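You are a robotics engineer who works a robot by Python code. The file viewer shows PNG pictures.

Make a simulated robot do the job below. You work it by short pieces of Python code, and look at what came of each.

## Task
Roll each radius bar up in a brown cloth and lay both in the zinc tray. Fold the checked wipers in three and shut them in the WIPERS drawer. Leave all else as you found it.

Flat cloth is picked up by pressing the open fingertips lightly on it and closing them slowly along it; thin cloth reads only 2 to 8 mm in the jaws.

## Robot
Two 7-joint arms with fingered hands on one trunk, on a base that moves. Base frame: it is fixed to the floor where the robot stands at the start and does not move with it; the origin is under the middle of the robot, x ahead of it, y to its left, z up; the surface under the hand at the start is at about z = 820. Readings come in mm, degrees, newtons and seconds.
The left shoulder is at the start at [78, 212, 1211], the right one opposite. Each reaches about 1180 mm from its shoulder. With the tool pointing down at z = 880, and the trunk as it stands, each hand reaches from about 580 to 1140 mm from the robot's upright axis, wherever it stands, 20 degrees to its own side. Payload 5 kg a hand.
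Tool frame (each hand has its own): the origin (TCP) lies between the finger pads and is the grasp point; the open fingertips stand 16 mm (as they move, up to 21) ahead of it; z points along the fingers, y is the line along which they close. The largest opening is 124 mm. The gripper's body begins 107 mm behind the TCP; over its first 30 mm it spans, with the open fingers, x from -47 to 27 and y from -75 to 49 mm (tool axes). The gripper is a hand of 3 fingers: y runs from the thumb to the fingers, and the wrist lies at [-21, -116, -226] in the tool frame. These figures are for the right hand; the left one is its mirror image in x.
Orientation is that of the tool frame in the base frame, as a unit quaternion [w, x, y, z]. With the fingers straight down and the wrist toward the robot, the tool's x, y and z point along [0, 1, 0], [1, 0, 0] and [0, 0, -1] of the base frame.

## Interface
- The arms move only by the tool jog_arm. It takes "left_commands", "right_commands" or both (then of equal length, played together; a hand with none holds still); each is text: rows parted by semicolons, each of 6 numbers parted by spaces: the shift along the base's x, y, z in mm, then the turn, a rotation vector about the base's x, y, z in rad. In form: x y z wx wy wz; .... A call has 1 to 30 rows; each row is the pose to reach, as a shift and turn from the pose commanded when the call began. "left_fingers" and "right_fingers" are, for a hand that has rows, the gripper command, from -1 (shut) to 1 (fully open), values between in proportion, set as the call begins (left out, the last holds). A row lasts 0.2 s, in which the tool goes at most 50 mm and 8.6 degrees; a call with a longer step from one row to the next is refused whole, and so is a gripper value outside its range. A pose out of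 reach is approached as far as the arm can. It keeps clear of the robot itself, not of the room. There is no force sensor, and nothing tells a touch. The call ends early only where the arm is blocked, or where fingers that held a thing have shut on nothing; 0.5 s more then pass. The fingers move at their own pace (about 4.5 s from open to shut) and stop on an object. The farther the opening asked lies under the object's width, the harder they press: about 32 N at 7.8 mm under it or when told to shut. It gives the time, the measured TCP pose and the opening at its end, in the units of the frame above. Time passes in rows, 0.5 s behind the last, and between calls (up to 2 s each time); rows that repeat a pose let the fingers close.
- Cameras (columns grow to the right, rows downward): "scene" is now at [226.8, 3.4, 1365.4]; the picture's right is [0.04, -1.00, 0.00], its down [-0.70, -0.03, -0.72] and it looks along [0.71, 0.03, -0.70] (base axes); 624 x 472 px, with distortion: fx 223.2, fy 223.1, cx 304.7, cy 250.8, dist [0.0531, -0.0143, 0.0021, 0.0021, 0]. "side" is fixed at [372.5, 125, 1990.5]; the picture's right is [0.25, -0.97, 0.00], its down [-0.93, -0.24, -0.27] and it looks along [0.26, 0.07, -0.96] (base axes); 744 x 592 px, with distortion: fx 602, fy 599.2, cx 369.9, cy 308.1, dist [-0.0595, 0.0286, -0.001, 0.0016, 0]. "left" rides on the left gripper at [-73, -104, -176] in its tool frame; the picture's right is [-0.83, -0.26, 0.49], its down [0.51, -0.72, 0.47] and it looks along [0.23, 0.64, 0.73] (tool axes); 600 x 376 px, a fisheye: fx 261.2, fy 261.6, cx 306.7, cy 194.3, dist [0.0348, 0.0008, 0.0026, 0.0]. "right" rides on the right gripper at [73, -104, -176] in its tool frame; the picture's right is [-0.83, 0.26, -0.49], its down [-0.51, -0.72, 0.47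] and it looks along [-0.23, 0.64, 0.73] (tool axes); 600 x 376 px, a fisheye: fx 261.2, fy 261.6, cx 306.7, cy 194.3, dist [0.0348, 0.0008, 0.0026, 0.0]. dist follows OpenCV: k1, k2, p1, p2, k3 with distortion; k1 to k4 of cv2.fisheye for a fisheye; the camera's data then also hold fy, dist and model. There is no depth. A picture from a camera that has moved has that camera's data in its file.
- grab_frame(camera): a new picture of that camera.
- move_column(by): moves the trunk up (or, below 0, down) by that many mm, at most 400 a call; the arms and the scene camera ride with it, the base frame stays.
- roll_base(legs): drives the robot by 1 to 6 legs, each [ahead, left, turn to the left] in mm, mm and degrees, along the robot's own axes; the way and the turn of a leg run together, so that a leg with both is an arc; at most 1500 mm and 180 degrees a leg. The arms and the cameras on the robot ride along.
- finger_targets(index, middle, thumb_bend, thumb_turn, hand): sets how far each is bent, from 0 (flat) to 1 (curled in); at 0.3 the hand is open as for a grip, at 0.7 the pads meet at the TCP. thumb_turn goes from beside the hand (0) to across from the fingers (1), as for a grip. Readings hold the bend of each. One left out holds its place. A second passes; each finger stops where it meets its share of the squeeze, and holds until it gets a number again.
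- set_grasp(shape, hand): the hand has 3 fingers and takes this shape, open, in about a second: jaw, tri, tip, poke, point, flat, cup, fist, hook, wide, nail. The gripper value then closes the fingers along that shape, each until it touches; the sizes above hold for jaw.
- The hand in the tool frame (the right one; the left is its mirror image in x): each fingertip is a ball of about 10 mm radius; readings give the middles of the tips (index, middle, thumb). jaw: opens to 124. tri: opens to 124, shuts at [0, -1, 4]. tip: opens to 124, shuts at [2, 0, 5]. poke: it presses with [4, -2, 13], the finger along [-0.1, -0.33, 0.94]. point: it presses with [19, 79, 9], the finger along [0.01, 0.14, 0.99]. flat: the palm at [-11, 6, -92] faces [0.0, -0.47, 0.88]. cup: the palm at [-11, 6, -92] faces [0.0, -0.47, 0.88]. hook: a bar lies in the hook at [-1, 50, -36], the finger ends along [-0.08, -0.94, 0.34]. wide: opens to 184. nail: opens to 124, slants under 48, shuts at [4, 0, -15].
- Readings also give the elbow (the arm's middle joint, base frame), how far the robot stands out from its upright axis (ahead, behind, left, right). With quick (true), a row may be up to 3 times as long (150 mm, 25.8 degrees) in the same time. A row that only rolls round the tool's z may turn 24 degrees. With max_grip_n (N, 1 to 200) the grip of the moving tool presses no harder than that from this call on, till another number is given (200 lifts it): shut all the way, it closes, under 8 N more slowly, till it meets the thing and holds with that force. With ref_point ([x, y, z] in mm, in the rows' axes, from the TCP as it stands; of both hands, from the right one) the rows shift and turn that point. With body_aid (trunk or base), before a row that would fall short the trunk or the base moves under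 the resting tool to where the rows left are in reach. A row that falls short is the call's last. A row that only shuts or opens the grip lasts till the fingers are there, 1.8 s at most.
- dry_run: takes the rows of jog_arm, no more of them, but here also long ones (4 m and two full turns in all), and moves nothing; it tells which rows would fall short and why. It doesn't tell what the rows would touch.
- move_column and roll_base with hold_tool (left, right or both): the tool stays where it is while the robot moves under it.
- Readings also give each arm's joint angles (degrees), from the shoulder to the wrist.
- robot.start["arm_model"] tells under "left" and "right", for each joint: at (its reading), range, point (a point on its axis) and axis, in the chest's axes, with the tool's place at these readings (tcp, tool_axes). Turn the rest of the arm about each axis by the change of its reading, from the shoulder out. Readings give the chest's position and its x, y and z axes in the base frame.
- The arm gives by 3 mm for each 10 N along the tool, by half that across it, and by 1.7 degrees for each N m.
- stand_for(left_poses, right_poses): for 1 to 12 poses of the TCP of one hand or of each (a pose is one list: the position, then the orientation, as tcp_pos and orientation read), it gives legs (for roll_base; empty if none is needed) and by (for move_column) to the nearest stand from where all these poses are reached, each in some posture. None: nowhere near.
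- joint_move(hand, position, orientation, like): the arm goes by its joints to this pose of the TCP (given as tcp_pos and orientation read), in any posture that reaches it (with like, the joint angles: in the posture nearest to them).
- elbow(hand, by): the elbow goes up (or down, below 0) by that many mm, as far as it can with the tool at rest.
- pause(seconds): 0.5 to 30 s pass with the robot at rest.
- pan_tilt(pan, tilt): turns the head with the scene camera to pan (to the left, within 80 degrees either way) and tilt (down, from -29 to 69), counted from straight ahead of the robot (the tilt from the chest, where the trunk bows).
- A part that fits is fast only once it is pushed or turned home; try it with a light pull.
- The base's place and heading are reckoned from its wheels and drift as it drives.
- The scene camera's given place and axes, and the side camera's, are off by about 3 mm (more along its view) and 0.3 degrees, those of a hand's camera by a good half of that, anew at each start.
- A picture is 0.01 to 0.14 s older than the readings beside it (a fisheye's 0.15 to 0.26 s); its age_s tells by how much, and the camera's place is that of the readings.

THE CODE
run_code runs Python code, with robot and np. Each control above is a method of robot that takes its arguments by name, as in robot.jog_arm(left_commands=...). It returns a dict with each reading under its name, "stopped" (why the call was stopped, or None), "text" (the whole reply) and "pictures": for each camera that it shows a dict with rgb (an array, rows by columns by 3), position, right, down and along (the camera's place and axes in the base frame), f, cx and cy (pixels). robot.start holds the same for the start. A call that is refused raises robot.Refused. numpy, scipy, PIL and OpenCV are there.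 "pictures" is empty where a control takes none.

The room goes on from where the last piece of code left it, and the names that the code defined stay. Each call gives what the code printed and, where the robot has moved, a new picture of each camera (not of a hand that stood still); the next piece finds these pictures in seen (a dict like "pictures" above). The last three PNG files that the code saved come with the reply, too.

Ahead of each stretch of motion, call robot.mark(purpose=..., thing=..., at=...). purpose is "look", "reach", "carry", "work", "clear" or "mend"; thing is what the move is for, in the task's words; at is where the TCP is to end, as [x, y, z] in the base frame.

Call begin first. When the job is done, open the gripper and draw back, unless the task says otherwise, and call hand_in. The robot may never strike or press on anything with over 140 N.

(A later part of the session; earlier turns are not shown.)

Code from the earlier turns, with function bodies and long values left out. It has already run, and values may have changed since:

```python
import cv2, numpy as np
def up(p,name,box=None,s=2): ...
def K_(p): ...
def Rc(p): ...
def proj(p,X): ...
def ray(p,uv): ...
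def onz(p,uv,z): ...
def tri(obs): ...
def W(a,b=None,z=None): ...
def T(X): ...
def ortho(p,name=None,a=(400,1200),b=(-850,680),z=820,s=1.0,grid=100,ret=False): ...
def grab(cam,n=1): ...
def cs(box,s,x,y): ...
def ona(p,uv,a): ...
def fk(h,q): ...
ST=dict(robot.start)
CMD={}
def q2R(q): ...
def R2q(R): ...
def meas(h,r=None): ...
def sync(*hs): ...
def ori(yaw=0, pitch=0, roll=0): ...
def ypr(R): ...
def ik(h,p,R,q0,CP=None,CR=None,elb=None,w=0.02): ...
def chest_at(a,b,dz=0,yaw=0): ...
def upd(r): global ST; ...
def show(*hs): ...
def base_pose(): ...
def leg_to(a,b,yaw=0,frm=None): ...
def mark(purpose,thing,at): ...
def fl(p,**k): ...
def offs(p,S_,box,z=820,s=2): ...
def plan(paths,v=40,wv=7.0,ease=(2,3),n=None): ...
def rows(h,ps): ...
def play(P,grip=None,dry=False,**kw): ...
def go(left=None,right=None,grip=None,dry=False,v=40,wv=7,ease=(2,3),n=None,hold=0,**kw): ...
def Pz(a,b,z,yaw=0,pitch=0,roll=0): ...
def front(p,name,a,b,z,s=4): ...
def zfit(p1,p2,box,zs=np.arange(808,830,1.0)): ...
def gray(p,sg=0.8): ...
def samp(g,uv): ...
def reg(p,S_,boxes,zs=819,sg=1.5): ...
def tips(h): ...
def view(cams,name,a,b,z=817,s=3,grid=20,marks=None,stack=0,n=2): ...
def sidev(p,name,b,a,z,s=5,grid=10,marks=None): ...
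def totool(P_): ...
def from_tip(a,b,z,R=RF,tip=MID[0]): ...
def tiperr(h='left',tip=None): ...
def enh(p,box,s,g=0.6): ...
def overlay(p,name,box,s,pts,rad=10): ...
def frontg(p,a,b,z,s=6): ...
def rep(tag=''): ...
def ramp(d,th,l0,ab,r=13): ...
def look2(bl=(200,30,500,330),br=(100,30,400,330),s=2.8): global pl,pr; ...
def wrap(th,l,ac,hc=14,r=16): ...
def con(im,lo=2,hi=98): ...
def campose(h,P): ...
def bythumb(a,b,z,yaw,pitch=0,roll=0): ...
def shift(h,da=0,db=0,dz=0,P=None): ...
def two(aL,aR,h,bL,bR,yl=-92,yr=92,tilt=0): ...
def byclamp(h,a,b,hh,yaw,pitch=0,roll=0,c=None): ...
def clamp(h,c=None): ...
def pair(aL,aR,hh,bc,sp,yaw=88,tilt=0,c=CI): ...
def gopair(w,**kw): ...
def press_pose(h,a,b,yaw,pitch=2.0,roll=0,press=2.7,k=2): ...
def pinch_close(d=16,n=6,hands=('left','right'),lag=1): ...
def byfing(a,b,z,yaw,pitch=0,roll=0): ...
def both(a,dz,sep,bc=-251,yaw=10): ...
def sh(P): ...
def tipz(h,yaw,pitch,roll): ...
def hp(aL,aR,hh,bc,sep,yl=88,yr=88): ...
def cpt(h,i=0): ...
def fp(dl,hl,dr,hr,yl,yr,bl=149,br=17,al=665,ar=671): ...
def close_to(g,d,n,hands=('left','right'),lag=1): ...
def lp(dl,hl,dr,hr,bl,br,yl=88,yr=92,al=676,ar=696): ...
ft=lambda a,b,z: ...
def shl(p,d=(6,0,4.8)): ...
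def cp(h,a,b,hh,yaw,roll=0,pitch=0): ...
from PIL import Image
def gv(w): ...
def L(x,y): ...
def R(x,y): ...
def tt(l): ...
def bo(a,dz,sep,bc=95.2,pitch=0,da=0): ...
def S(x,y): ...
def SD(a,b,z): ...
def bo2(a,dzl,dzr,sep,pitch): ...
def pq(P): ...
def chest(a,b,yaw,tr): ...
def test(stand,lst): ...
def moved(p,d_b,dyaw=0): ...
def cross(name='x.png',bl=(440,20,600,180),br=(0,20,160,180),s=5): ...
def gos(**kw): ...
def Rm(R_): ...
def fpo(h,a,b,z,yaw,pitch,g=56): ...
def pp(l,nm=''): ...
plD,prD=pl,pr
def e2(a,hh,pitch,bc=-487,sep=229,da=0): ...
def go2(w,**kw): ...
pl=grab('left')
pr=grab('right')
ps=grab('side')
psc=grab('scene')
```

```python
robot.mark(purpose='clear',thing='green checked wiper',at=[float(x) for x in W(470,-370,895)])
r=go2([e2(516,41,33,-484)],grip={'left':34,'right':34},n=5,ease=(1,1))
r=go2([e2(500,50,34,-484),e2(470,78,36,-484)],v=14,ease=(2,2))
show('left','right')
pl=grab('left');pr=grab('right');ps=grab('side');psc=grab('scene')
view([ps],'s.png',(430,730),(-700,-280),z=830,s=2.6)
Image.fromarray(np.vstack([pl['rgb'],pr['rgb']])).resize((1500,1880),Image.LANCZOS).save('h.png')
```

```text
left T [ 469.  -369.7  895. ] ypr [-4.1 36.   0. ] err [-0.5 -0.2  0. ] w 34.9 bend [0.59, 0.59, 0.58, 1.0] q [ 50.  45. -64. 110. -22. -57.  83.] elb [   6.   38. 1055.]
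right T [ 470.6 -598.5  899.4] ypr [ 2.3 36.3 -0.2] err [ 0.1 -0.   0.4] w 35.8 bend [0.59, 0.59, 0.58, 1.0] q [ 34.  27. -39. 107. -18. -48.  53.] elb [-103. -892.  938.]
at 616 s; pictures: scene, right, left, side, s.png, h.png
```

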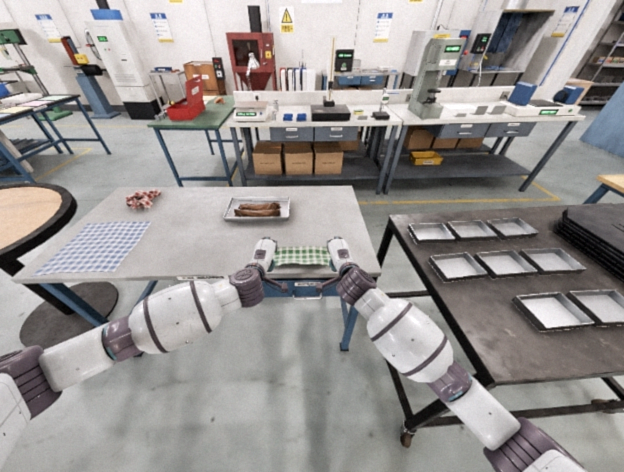

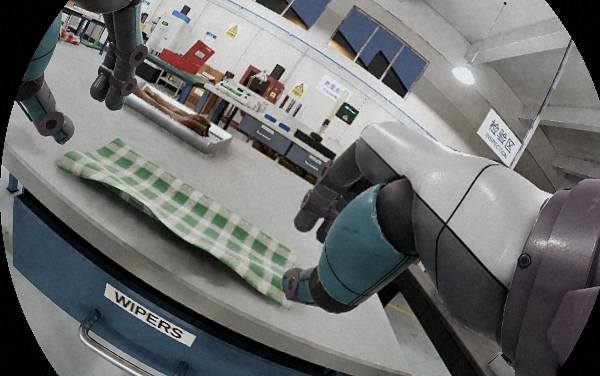

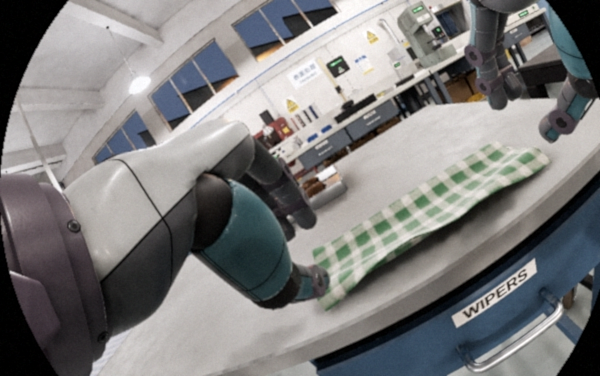

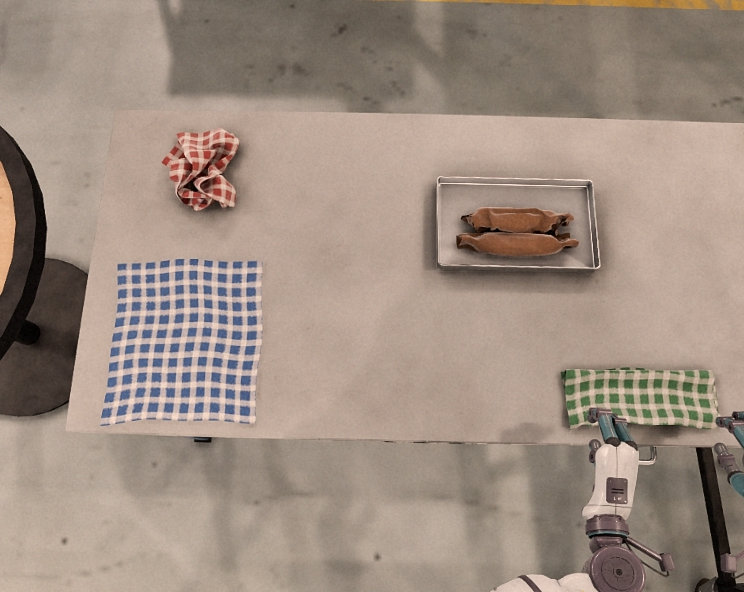

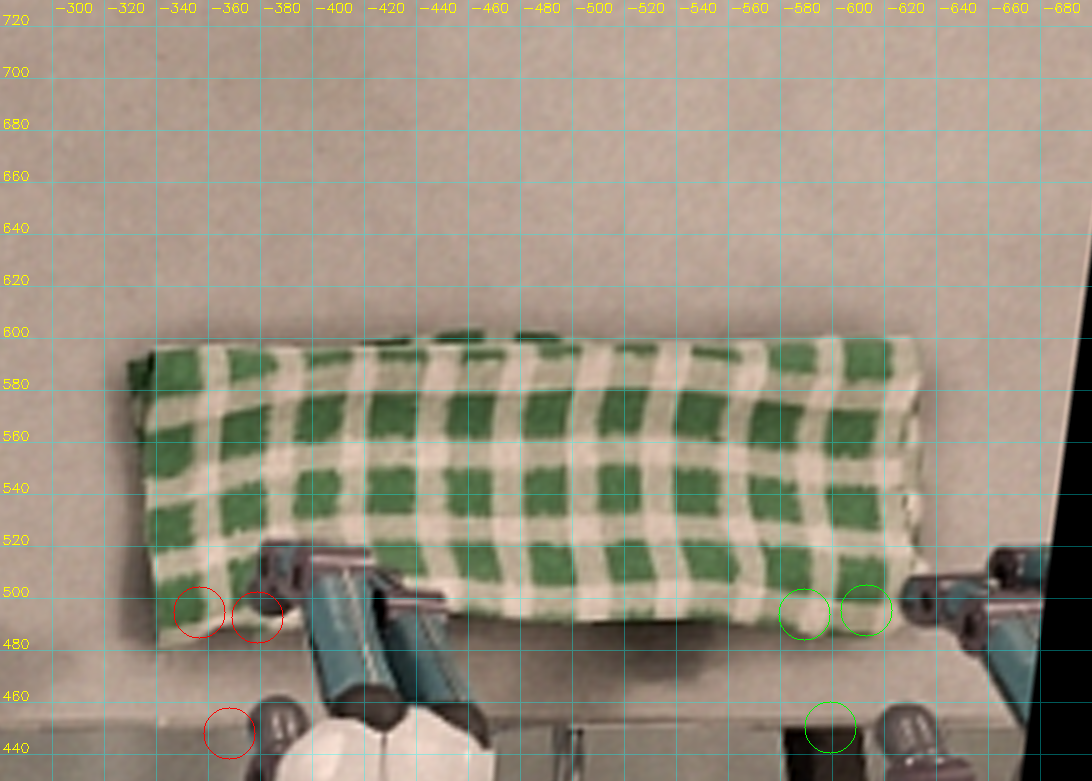

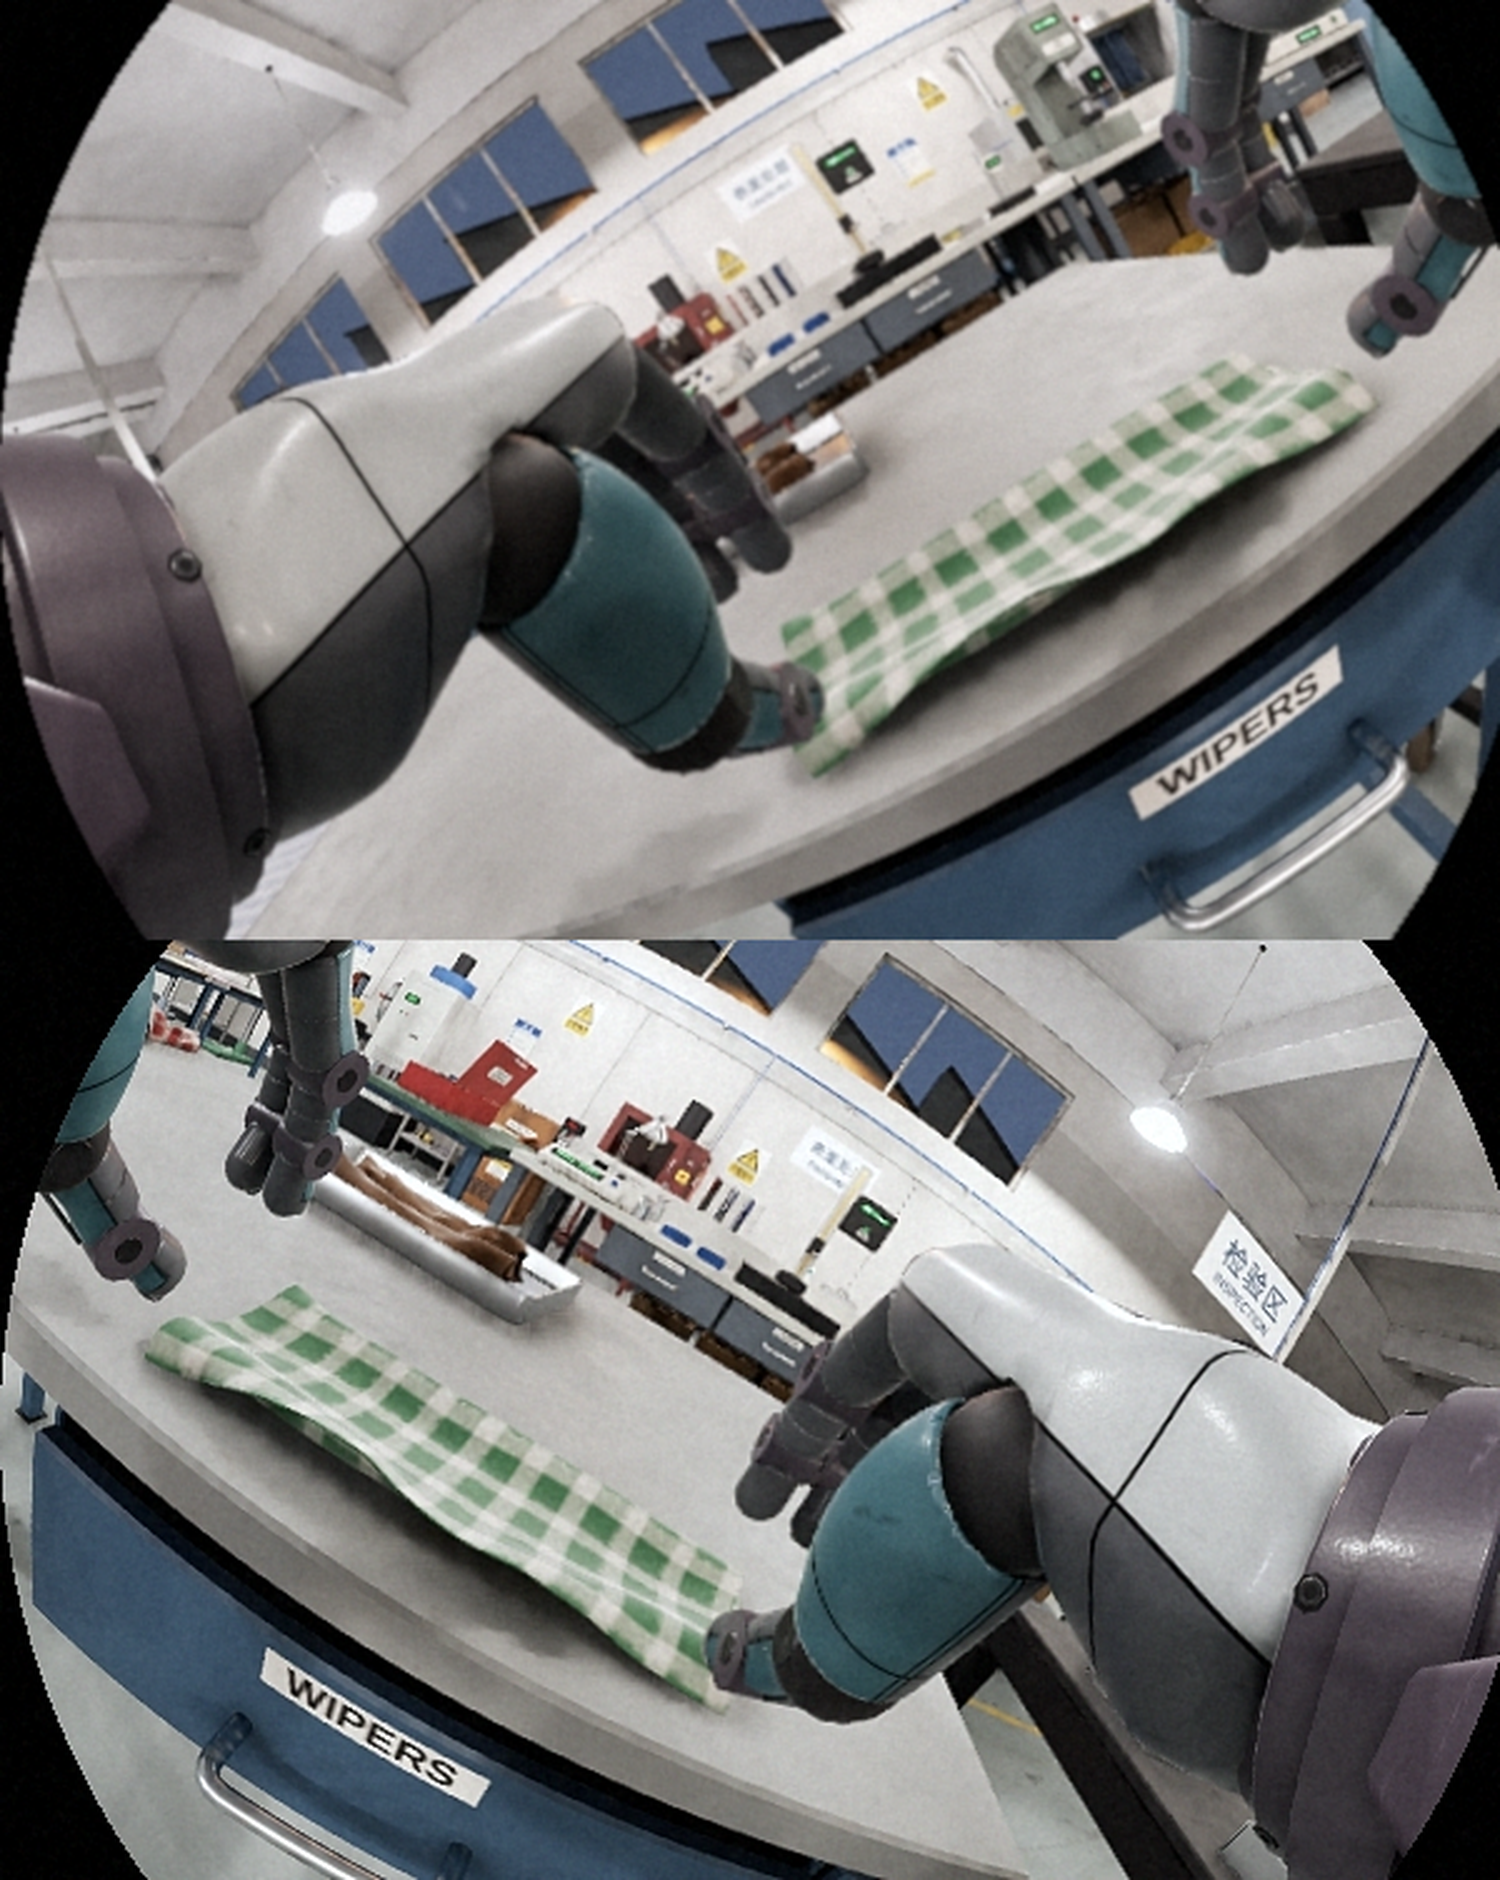

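```python
def rayT(p,uv):
    X1=T(np.ravel(onz(p,uv,0.))); c=T(np.array(p['position'])); d=np.ravel(X1)-np.ravel(c); return np.ravel(c),d/np.linalg.norm(d)
def fit_az(l):
    A_=[];y=[]
    for p,uv in l:
        c,d=rayT(p,uv); n_=np.array([-d[2],d[0]]); n_/=np.linalg.norm(n_); A_.append(n_); y.append(n_@c[[0,2]])
    s,res,_,_=np.linalg.lstsq(np.array(A_),np.array(y),rcond=None); return s,np.array(A_)@s-y
print(fit_az([(pl,(500,353)),(pl,(540,325)),(plD,(472,301)),(plD,(520,269))]))
print(fit_az([(pl,(500,353)),(pl,(540,325)),(plD,(472,301)),(plD,(520,269)),(ps,(645,462.3))]))
print(fit_az([(pr,(105,360)),(prD,(130,299)),(prD,(170,323)),(ps,(645,462.3))]))
for uv in [(444,317),(541,252)]:
    c,d=rayT(plD,uv); t=(428-c[0])/d[0]; print(c+t*d)
# drawer front on plane a=463
for nm,p,uv in [('TL',prD,(35,133)),('BL',prD,(15,216)),('TR',prD,(362,320)),('top',plD,(400,247))]:
    c,d=rayT(p,uv); t=(463-c[0])/d[0]; print(nm,c+t*d)
pH=[Pz(380,-470,790,-4,45,0),Pz(395,-503,708,-4,50,0),Pz(430,-503,677,-4,52,0),Pz(300,-503,677,-8,52,0),Pz(150,-503,677,-14,50,0)]
r_=go(left=pH,dry=True)
CP,CR=chest(*base_pose(),120); q=np.array(ST['left_joint angles'])
for P in pH:
    q,e,pts=ik('left',P[0],P[1],q,CP,CR); print(q.round(0),round(float(e),1),T(pts[3]).round(0),T(pts[5]).round(0))
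```

```text
(array([431.6, 672.2]), array([-0.4,  0.4, -0.7,  0.7]))
(array([425.9, 678.3]), array([-2.6, -1.8,  0.6,  1.9,  2.3]))
(array([422.9, 683. ]), array([ 1.1, -0.4, -0.2, -0.6]))
[ 428.  -443.7  677.1]
[ 428.  -558.6  674.4]
TL [ 463.  -289.6  743.9]
BL [ 463.  -297.9  640. ]
TR [ 463.  -712.1  754.7]
top [ 463.  -439.4  748.1]
DRY 18 every row is in reach
left fingertips at the last pose, as now bent (base frame): [[280.0, -465.0, 695.0], [280.0, -442.0, 695.0], [243.0, -456.0, 654.0]]
[ 39.  34. -71. 104. -51. -64.  97.] 0.0 [-32. -37. 970.] [ 141. -432.  868.]
[ 39.  26. -75.  87. -65. -64. 110.] 0.0 [-26. -99. 941.] [ 150. -465.  764.]
[ 41.  23. -76.  76. -69. -62. 118.] 0.0 [ -10. -128.  939.] [ 183. -464.  725.]
[ 34.  29. -80.  89. -74. -68. 115.] 0.0 [-68. -76. 932.] [  56. -447.  725.]
[ 27.  34. -87. 100. -80. -71. 113.] 0.0 [-127.  -31.  937.] [ -85. -423.  733.]
at 616 s; pictures: scene, side
```

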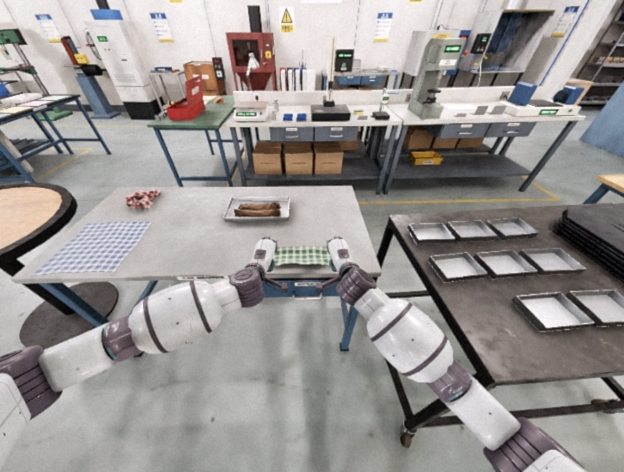

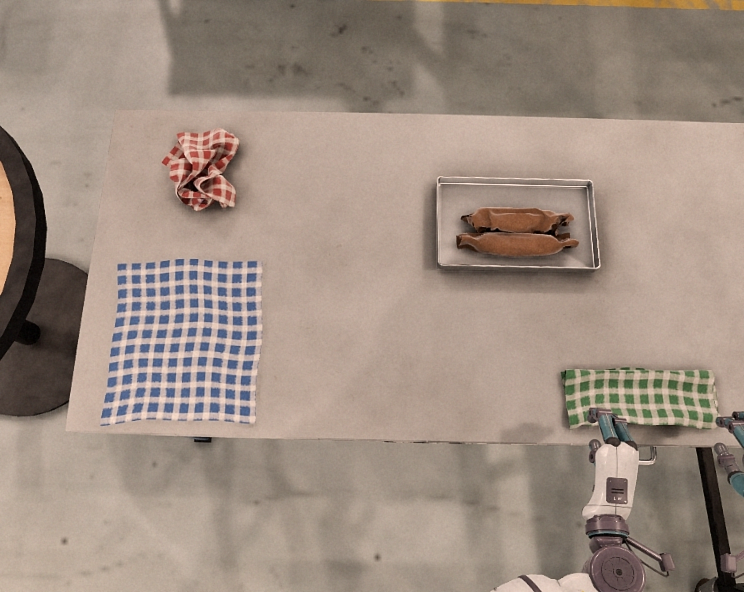

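```python
robot.mark(purpose='reach',thing='handle of the WIPERS drawer',at=[float(x) for x in W(429,-501,675)])
r=gos(left=[Pz(405,-410,860,-4,42,0),Pz(372,-480,765,-3,50,0),Pz(396,-501,699,-2,55,0)],grip={'left':36},v=32,ease=(2,4))
show('left'); print([T(t).round(1) for t in np.array(tips('left'))])
pl=grab('left');pr=grab('right');psc=grab('scene')
im=pl['rgb'].copy()
import cv2
big=cv2.resize(im,None,fx=2.5,fy=2.5,interpolation=cv2.INTER_CUBIC)
for b_ in range(-560,-440,10):
    u=np.ravel(proj(pl,W(428,b_,676))); cv2.circle(big,(int((u[0]+.5)*2.5),int((u[1]+.5)*2.5)),3,(255,0,0),-1)
Image.fromarray(big).save('h.png')
```

```text
left T [ 395.8 -501.3  698.7] ypr [-1.9 54.9  0. ] err [-0.2 -0.3 -0.3] w 36.5 bend [0.58, 0.59, 0.58, 1.0] q [ 37.  23. -73.  81. -73. -65. 115.] elb [ -43. -120.  926.]
[array([ 415.5, -510.6,  718.5]), array([ 415.6, -487.3,  717.9]), array([ 381. , -501. ,  672.9])]
at 619 s; pictures: scene, left, side, h.png
```

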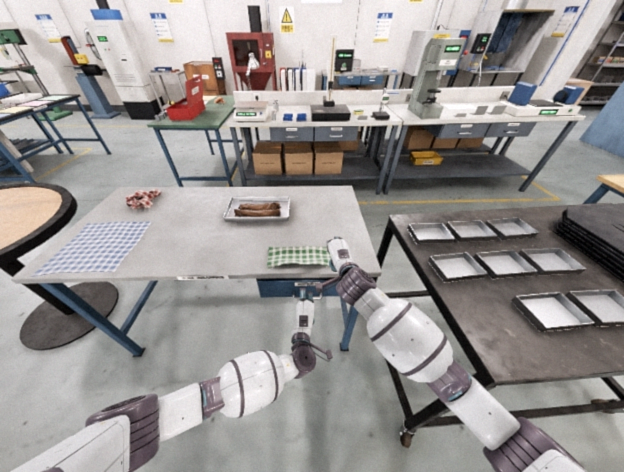

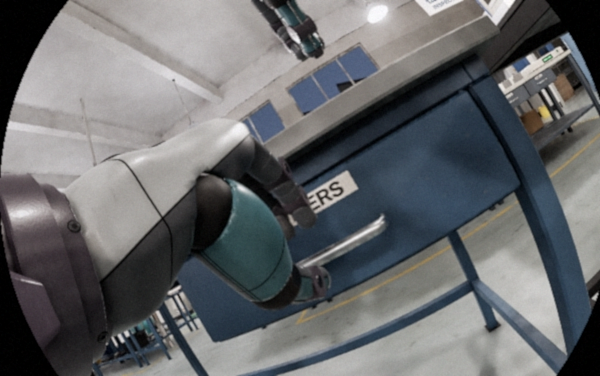

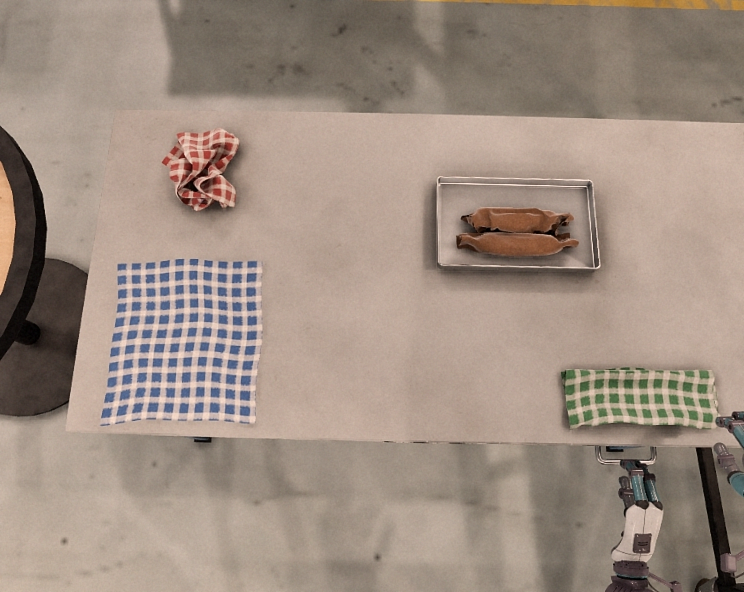

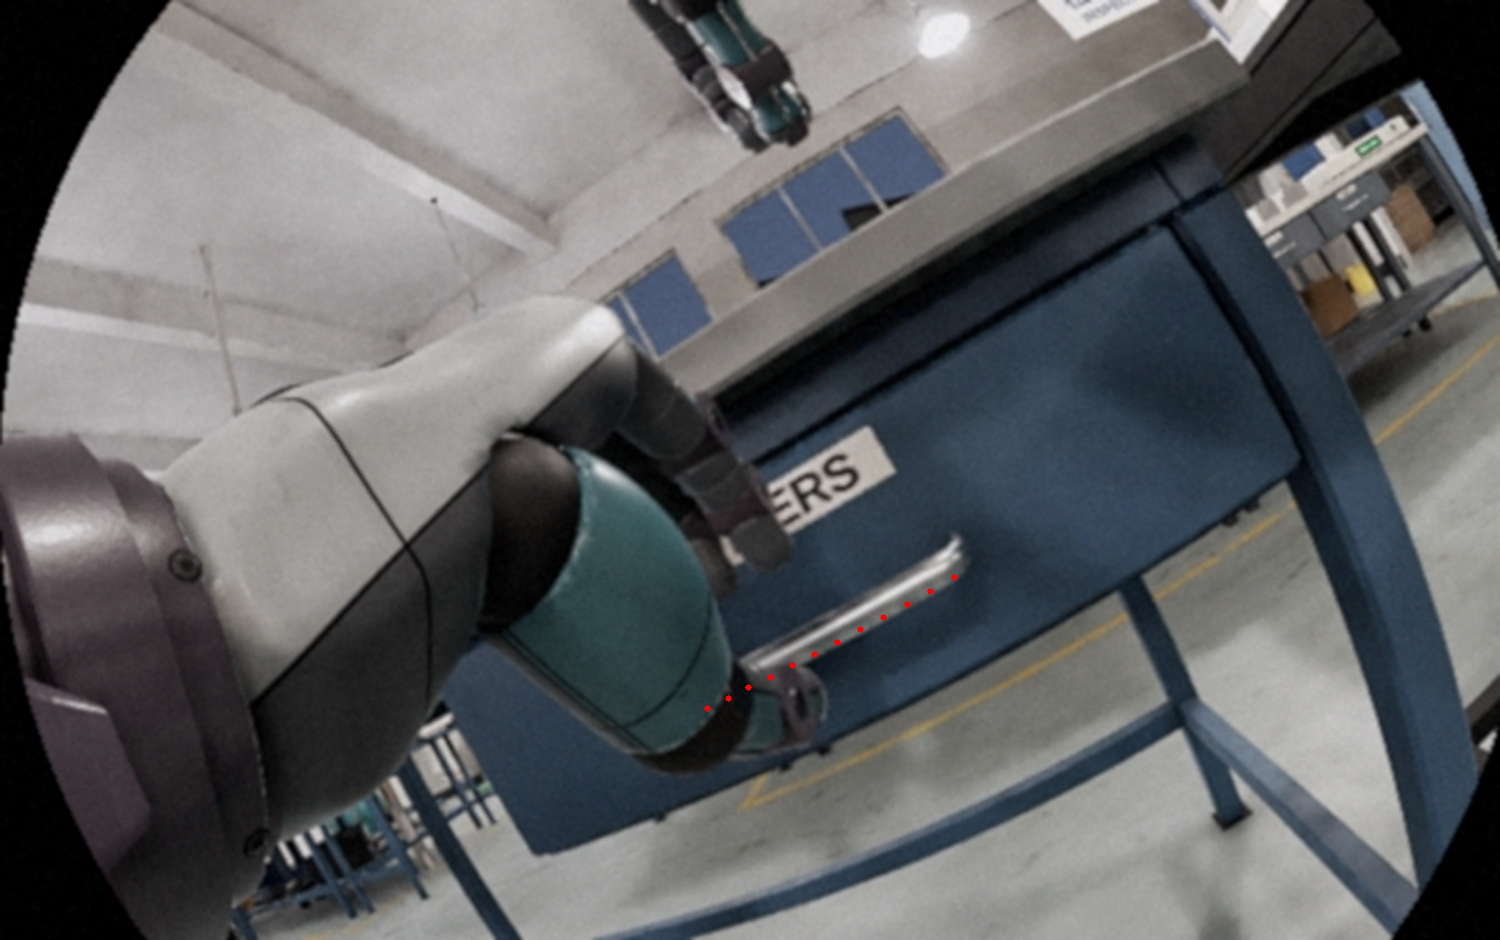

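```python
s_,res=fit_az([(pl,(339.7,245.6)),(pl,(359.7,234.5)),(plD,(472,301)),(plD,(520,269)),(ps,(645,462.3))]); print(s_,res)
aH,zH=424.5,682.0
r=gos(left=[Pz(aH+1.5,-501,zH-1,-1,55,0)],v=12,ease=(2,2))
show('left')
r=gos(left=[CMD['left']],grip={'left':-1},n=6,ease=(1,1))
show('left'); print([T(t).round(1) for t in np.array(tips('left'))])
pl=grab('left'); a=up(pl,'h.png',(220,130,440,330),4)
```

```text
[421.8 682.2] [-1.3 -1.3  1.   2.3 -1.8]
left T [ 426.2 -500.8  681.3] ypr [-0.9 55.1 -0.1] err [0.2 0.2 0.3] w 36.5 bend [0.58, 0.59, 0.58, 1.0] q [ 38.  20. -73.  74. -74. -64. 118.] elb [ -30. -143.  925.]
left T [ 427.9 -500.8  676.7] ypr [-0.9 54.9 -0. ] err [ 1.9  0.2 -4.3] w 2.2 bend [0.71, 0.72, 0.68, 1.0] q [ 39.  20. -73.  74. -74. -64. 119.] elb [ -29. -145.  925.]
[array([ 432.3, -508.3,  679. ]), array([ 433. , -486.3,  678. ]), array([ 423.4, -500.7,  667.5])]
at 624 s; pictures: scene, left, side, h.png
```

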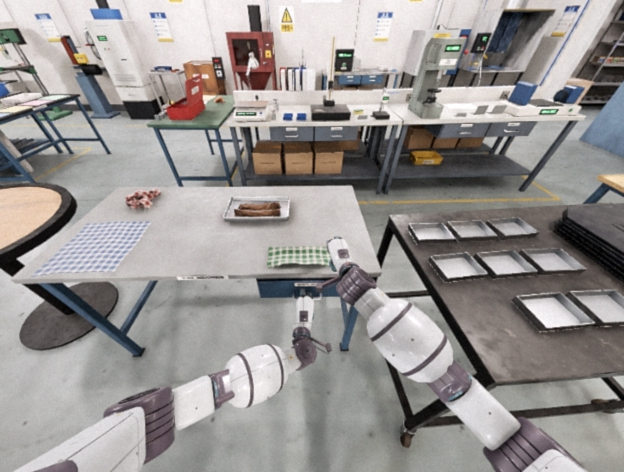

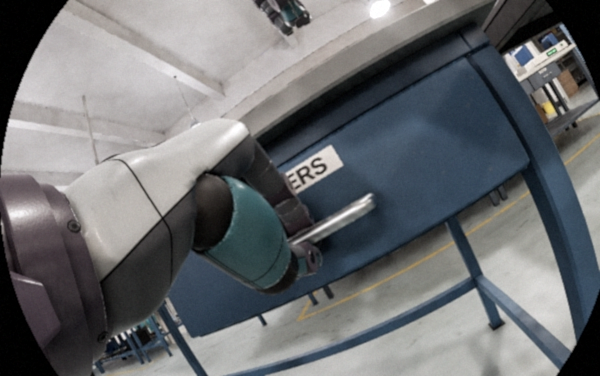

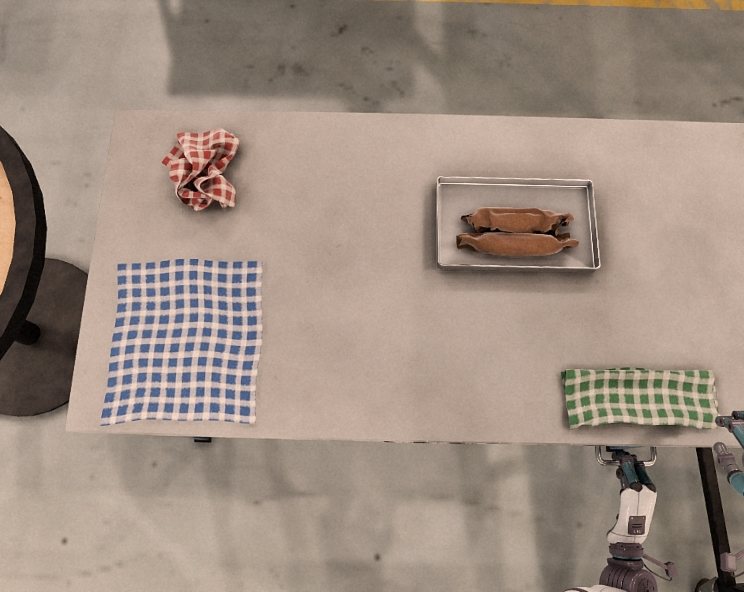

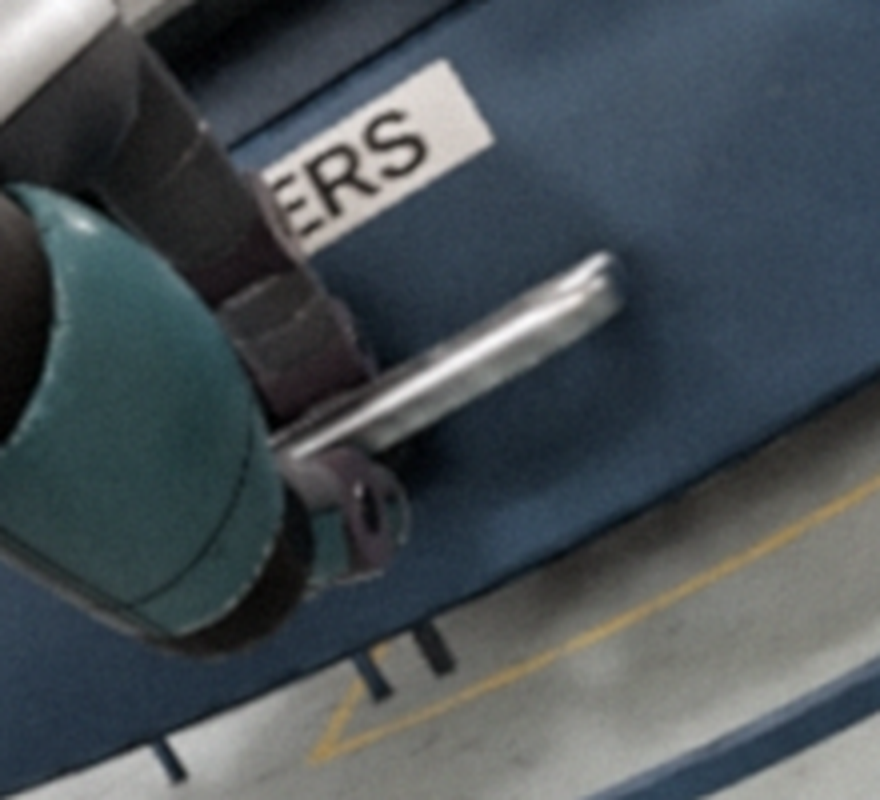

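```python
robot.mark(purpose='work',thing='WIPERS drawer',at=[float(x) for x in W(170,-501,677)])
r=gos(left=[Pz(386,-501,677,-1,55,0)],v=9,ease=(3,1))
show('left')
p,_=meas('left')
if abs(T(p)[0]-386)<6:
    r=gos(left=[Pz(270,-501,677,-1,54,0)],v=20,ease=(2,2))
    show('left')
pl=grab('left');pr=grab('right');psc=grab('scene');ps=grab('side')
a=up(psc,'c.png',(220,220,400,380),6)
```

```text
left T [ 388.4 -500.3  674.6] ypr [-0.8 54.7 -0.2] err [ 2.4  0.7 -2.4] w 1.9 bend [0.71, 0.72, 0.68, 1.0] q [ 36.  22. -74.  77. -74. -67. 118.] elb [ -48. -133.  921.]
left T [ 272.2 -499.2  674.7] ypr [-0.8 54.2 -0.1] err [ 2.2  1.8 -2.3] w 0.6 bend [0.71, 0.72, 0.69, 1.0] q [ 29.  25. -77.  88. -78. -74. 114.] elb [-107.  -98.  910.]
at 627 s; pictures: scene, left, side, c.png
```

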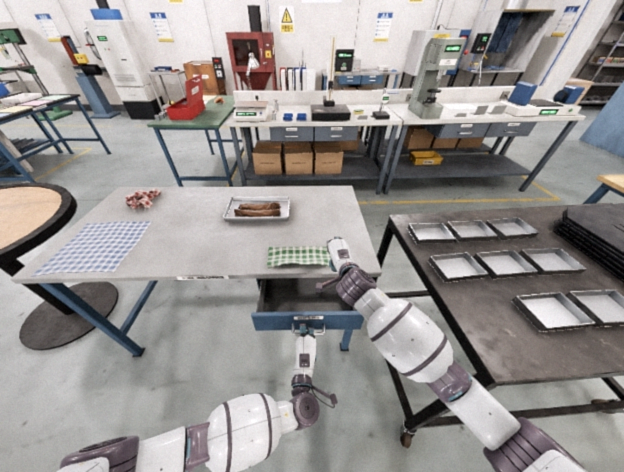

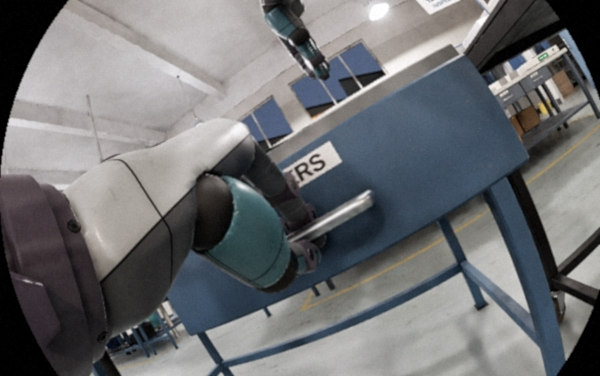

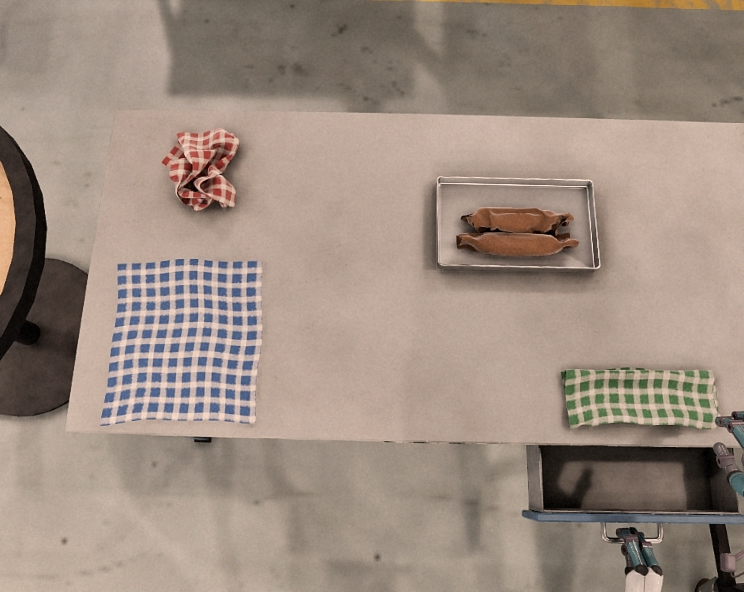

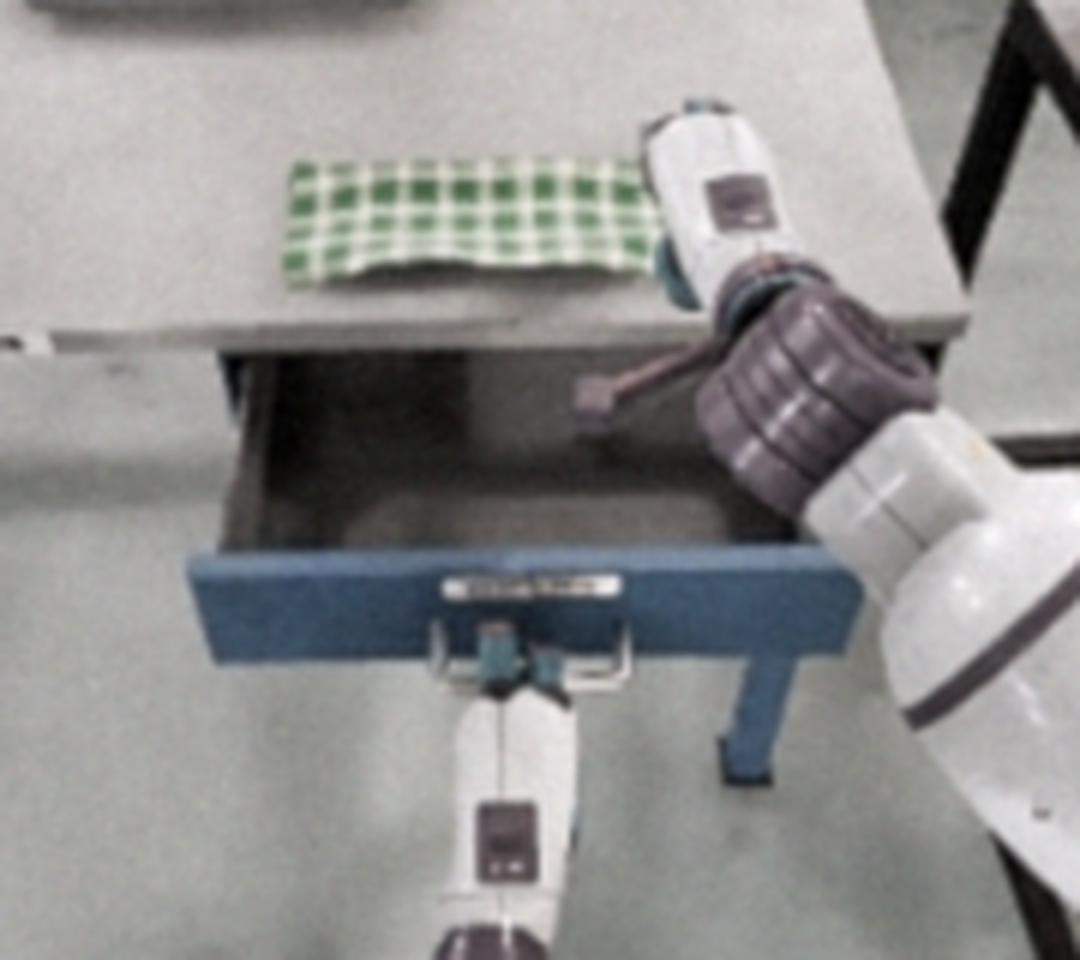

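```python
robot.mark(purpose='work',thing='WIPERS drawer',at=[float(x) for x in W(155,-499,676)])
r=gos(left=[Pz(200,-499,675.5,-1,53,0)],v=14,ease=(2,2))
show('left')
p,_=meas('left')
if abs(T(p)[0]-200)<5:
    r=gos(left=[Pz(156,-498.5,675.5,-1,52,0)],v=7,ease=(1,2))
    show('left')
pl=grab('left');pr=grab('right');psc=grab('scene');ps=grab('side')
view([ps],'s.png',(140,480),(-740,-260),z=750,s=2.4)
```

```text
left T [ 202.  -499.3  674.9] ypr [-0.7 53.  -0.2] err [ 2.  -0.3 -0.6] w 0.0 bend [0.71, 0.72, 0.7, 1.0] q [ 24.  27. -78.  93. -80. -78. 111.] elb [-144.  -86.  907.]
left T [ 157.7 -498.9  675.1] ypr [-0.9 52.  -0.1] err [ 1.7 -0.4 -0.4] w 0.0 bend [0.71, 0.72, 0.7, 1.0] q [ 21.  28. -80.  96. -81. -80. 110.] elb [-164.  -77.  907.]
at 631 s; pictures: scene, left, side, s.png
```

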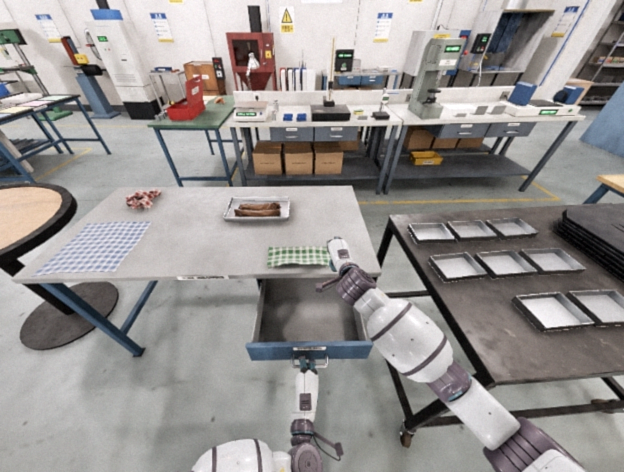

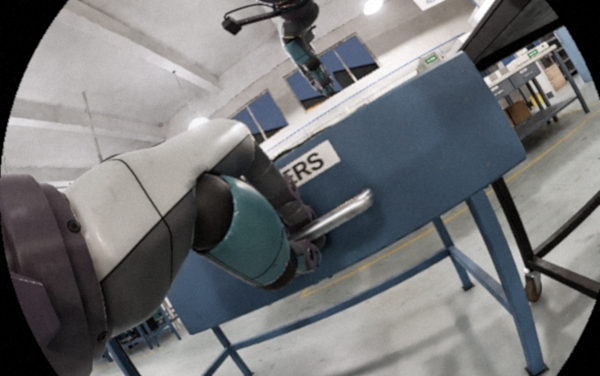

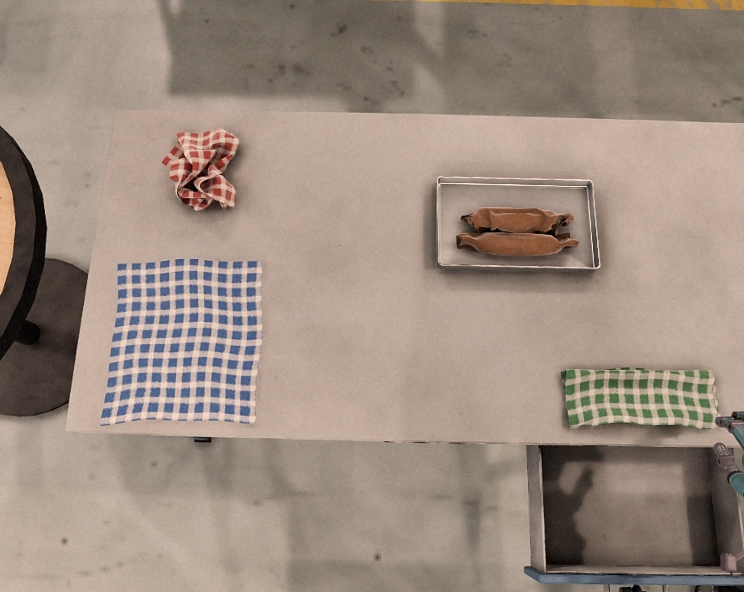

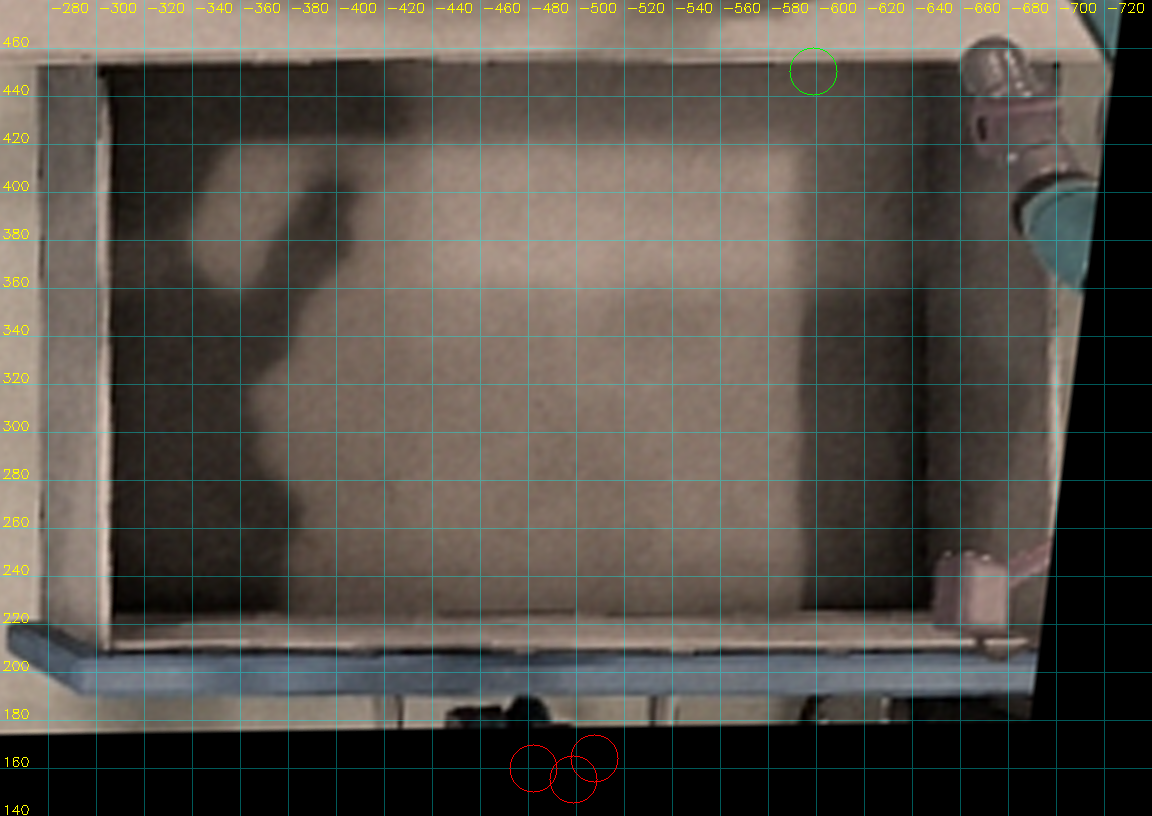

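```python
robot.mark(purpose='clear',thing='handle of the WIPERS drawer',at=[float(x) for x in W(140,-490,740)])
r=gos(left=[Pz(155,-498.5,680,-1,52,0)],grip={'left':42},n=6,ease=(1,1))
robot.mark(purpose='reach',thing='folded green checked wiper',at=[float(x) for x in fpo('left',538,-367,826,-3,-3)[0]])
Rn=CMD['right']
r=gos(left=[Pz(141,-497,690,-1,50,0),Pz(136,-480,760,-2,44,0),Pz(200,-425,845,-3,32,0),Pz(380,-378,895,-3,12,0),fpo('left',536,-367,868,-3,-3)],
      right=[Rn,Pz(472,-598.5,899,2,33,0),Pz(480,-598,897,2,22,0),Pz(495,-598,890,2,8,0),fpo('right',543,-600,873,2,-3)],grip={'left':58,'right':58},v=36,wv=7,ease=(3,4))
show('left','right')
pl=grab('left');pr=grab('right');psc=grab('scene');ps=grab('side')
view([pl],'s1.png',(420,640),(-680,-290),z=825,s=3)
view([pr],'s2.png',(420,640),(-680,-290),z=830,s=3)
```

```text
left T [ 498.2 -368.8  875.2] ypr [-3.1 -3.  -0.1] err [-0.6  0.2  0.7] w 57.3 bend [0.51, 0.51, 0.53, 1.0] q [ 61.  36. -56.  95.  31. -73.  49.] elb [  88.  -24. 1077.]
right T [ 505.3 -596.8  879.6] ypr [ 2. -3. -0.] err [-0.6  0.5  0.1] w 56.6 bend [0.51, 0.52, 0.54, 1.0] q [ 55.  21. -42.  89.  23. -78.  34.] elb [  42. -859. 1012.]
at 639 s; pictures: scene, right, left, side, s1.png, s2.png
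```

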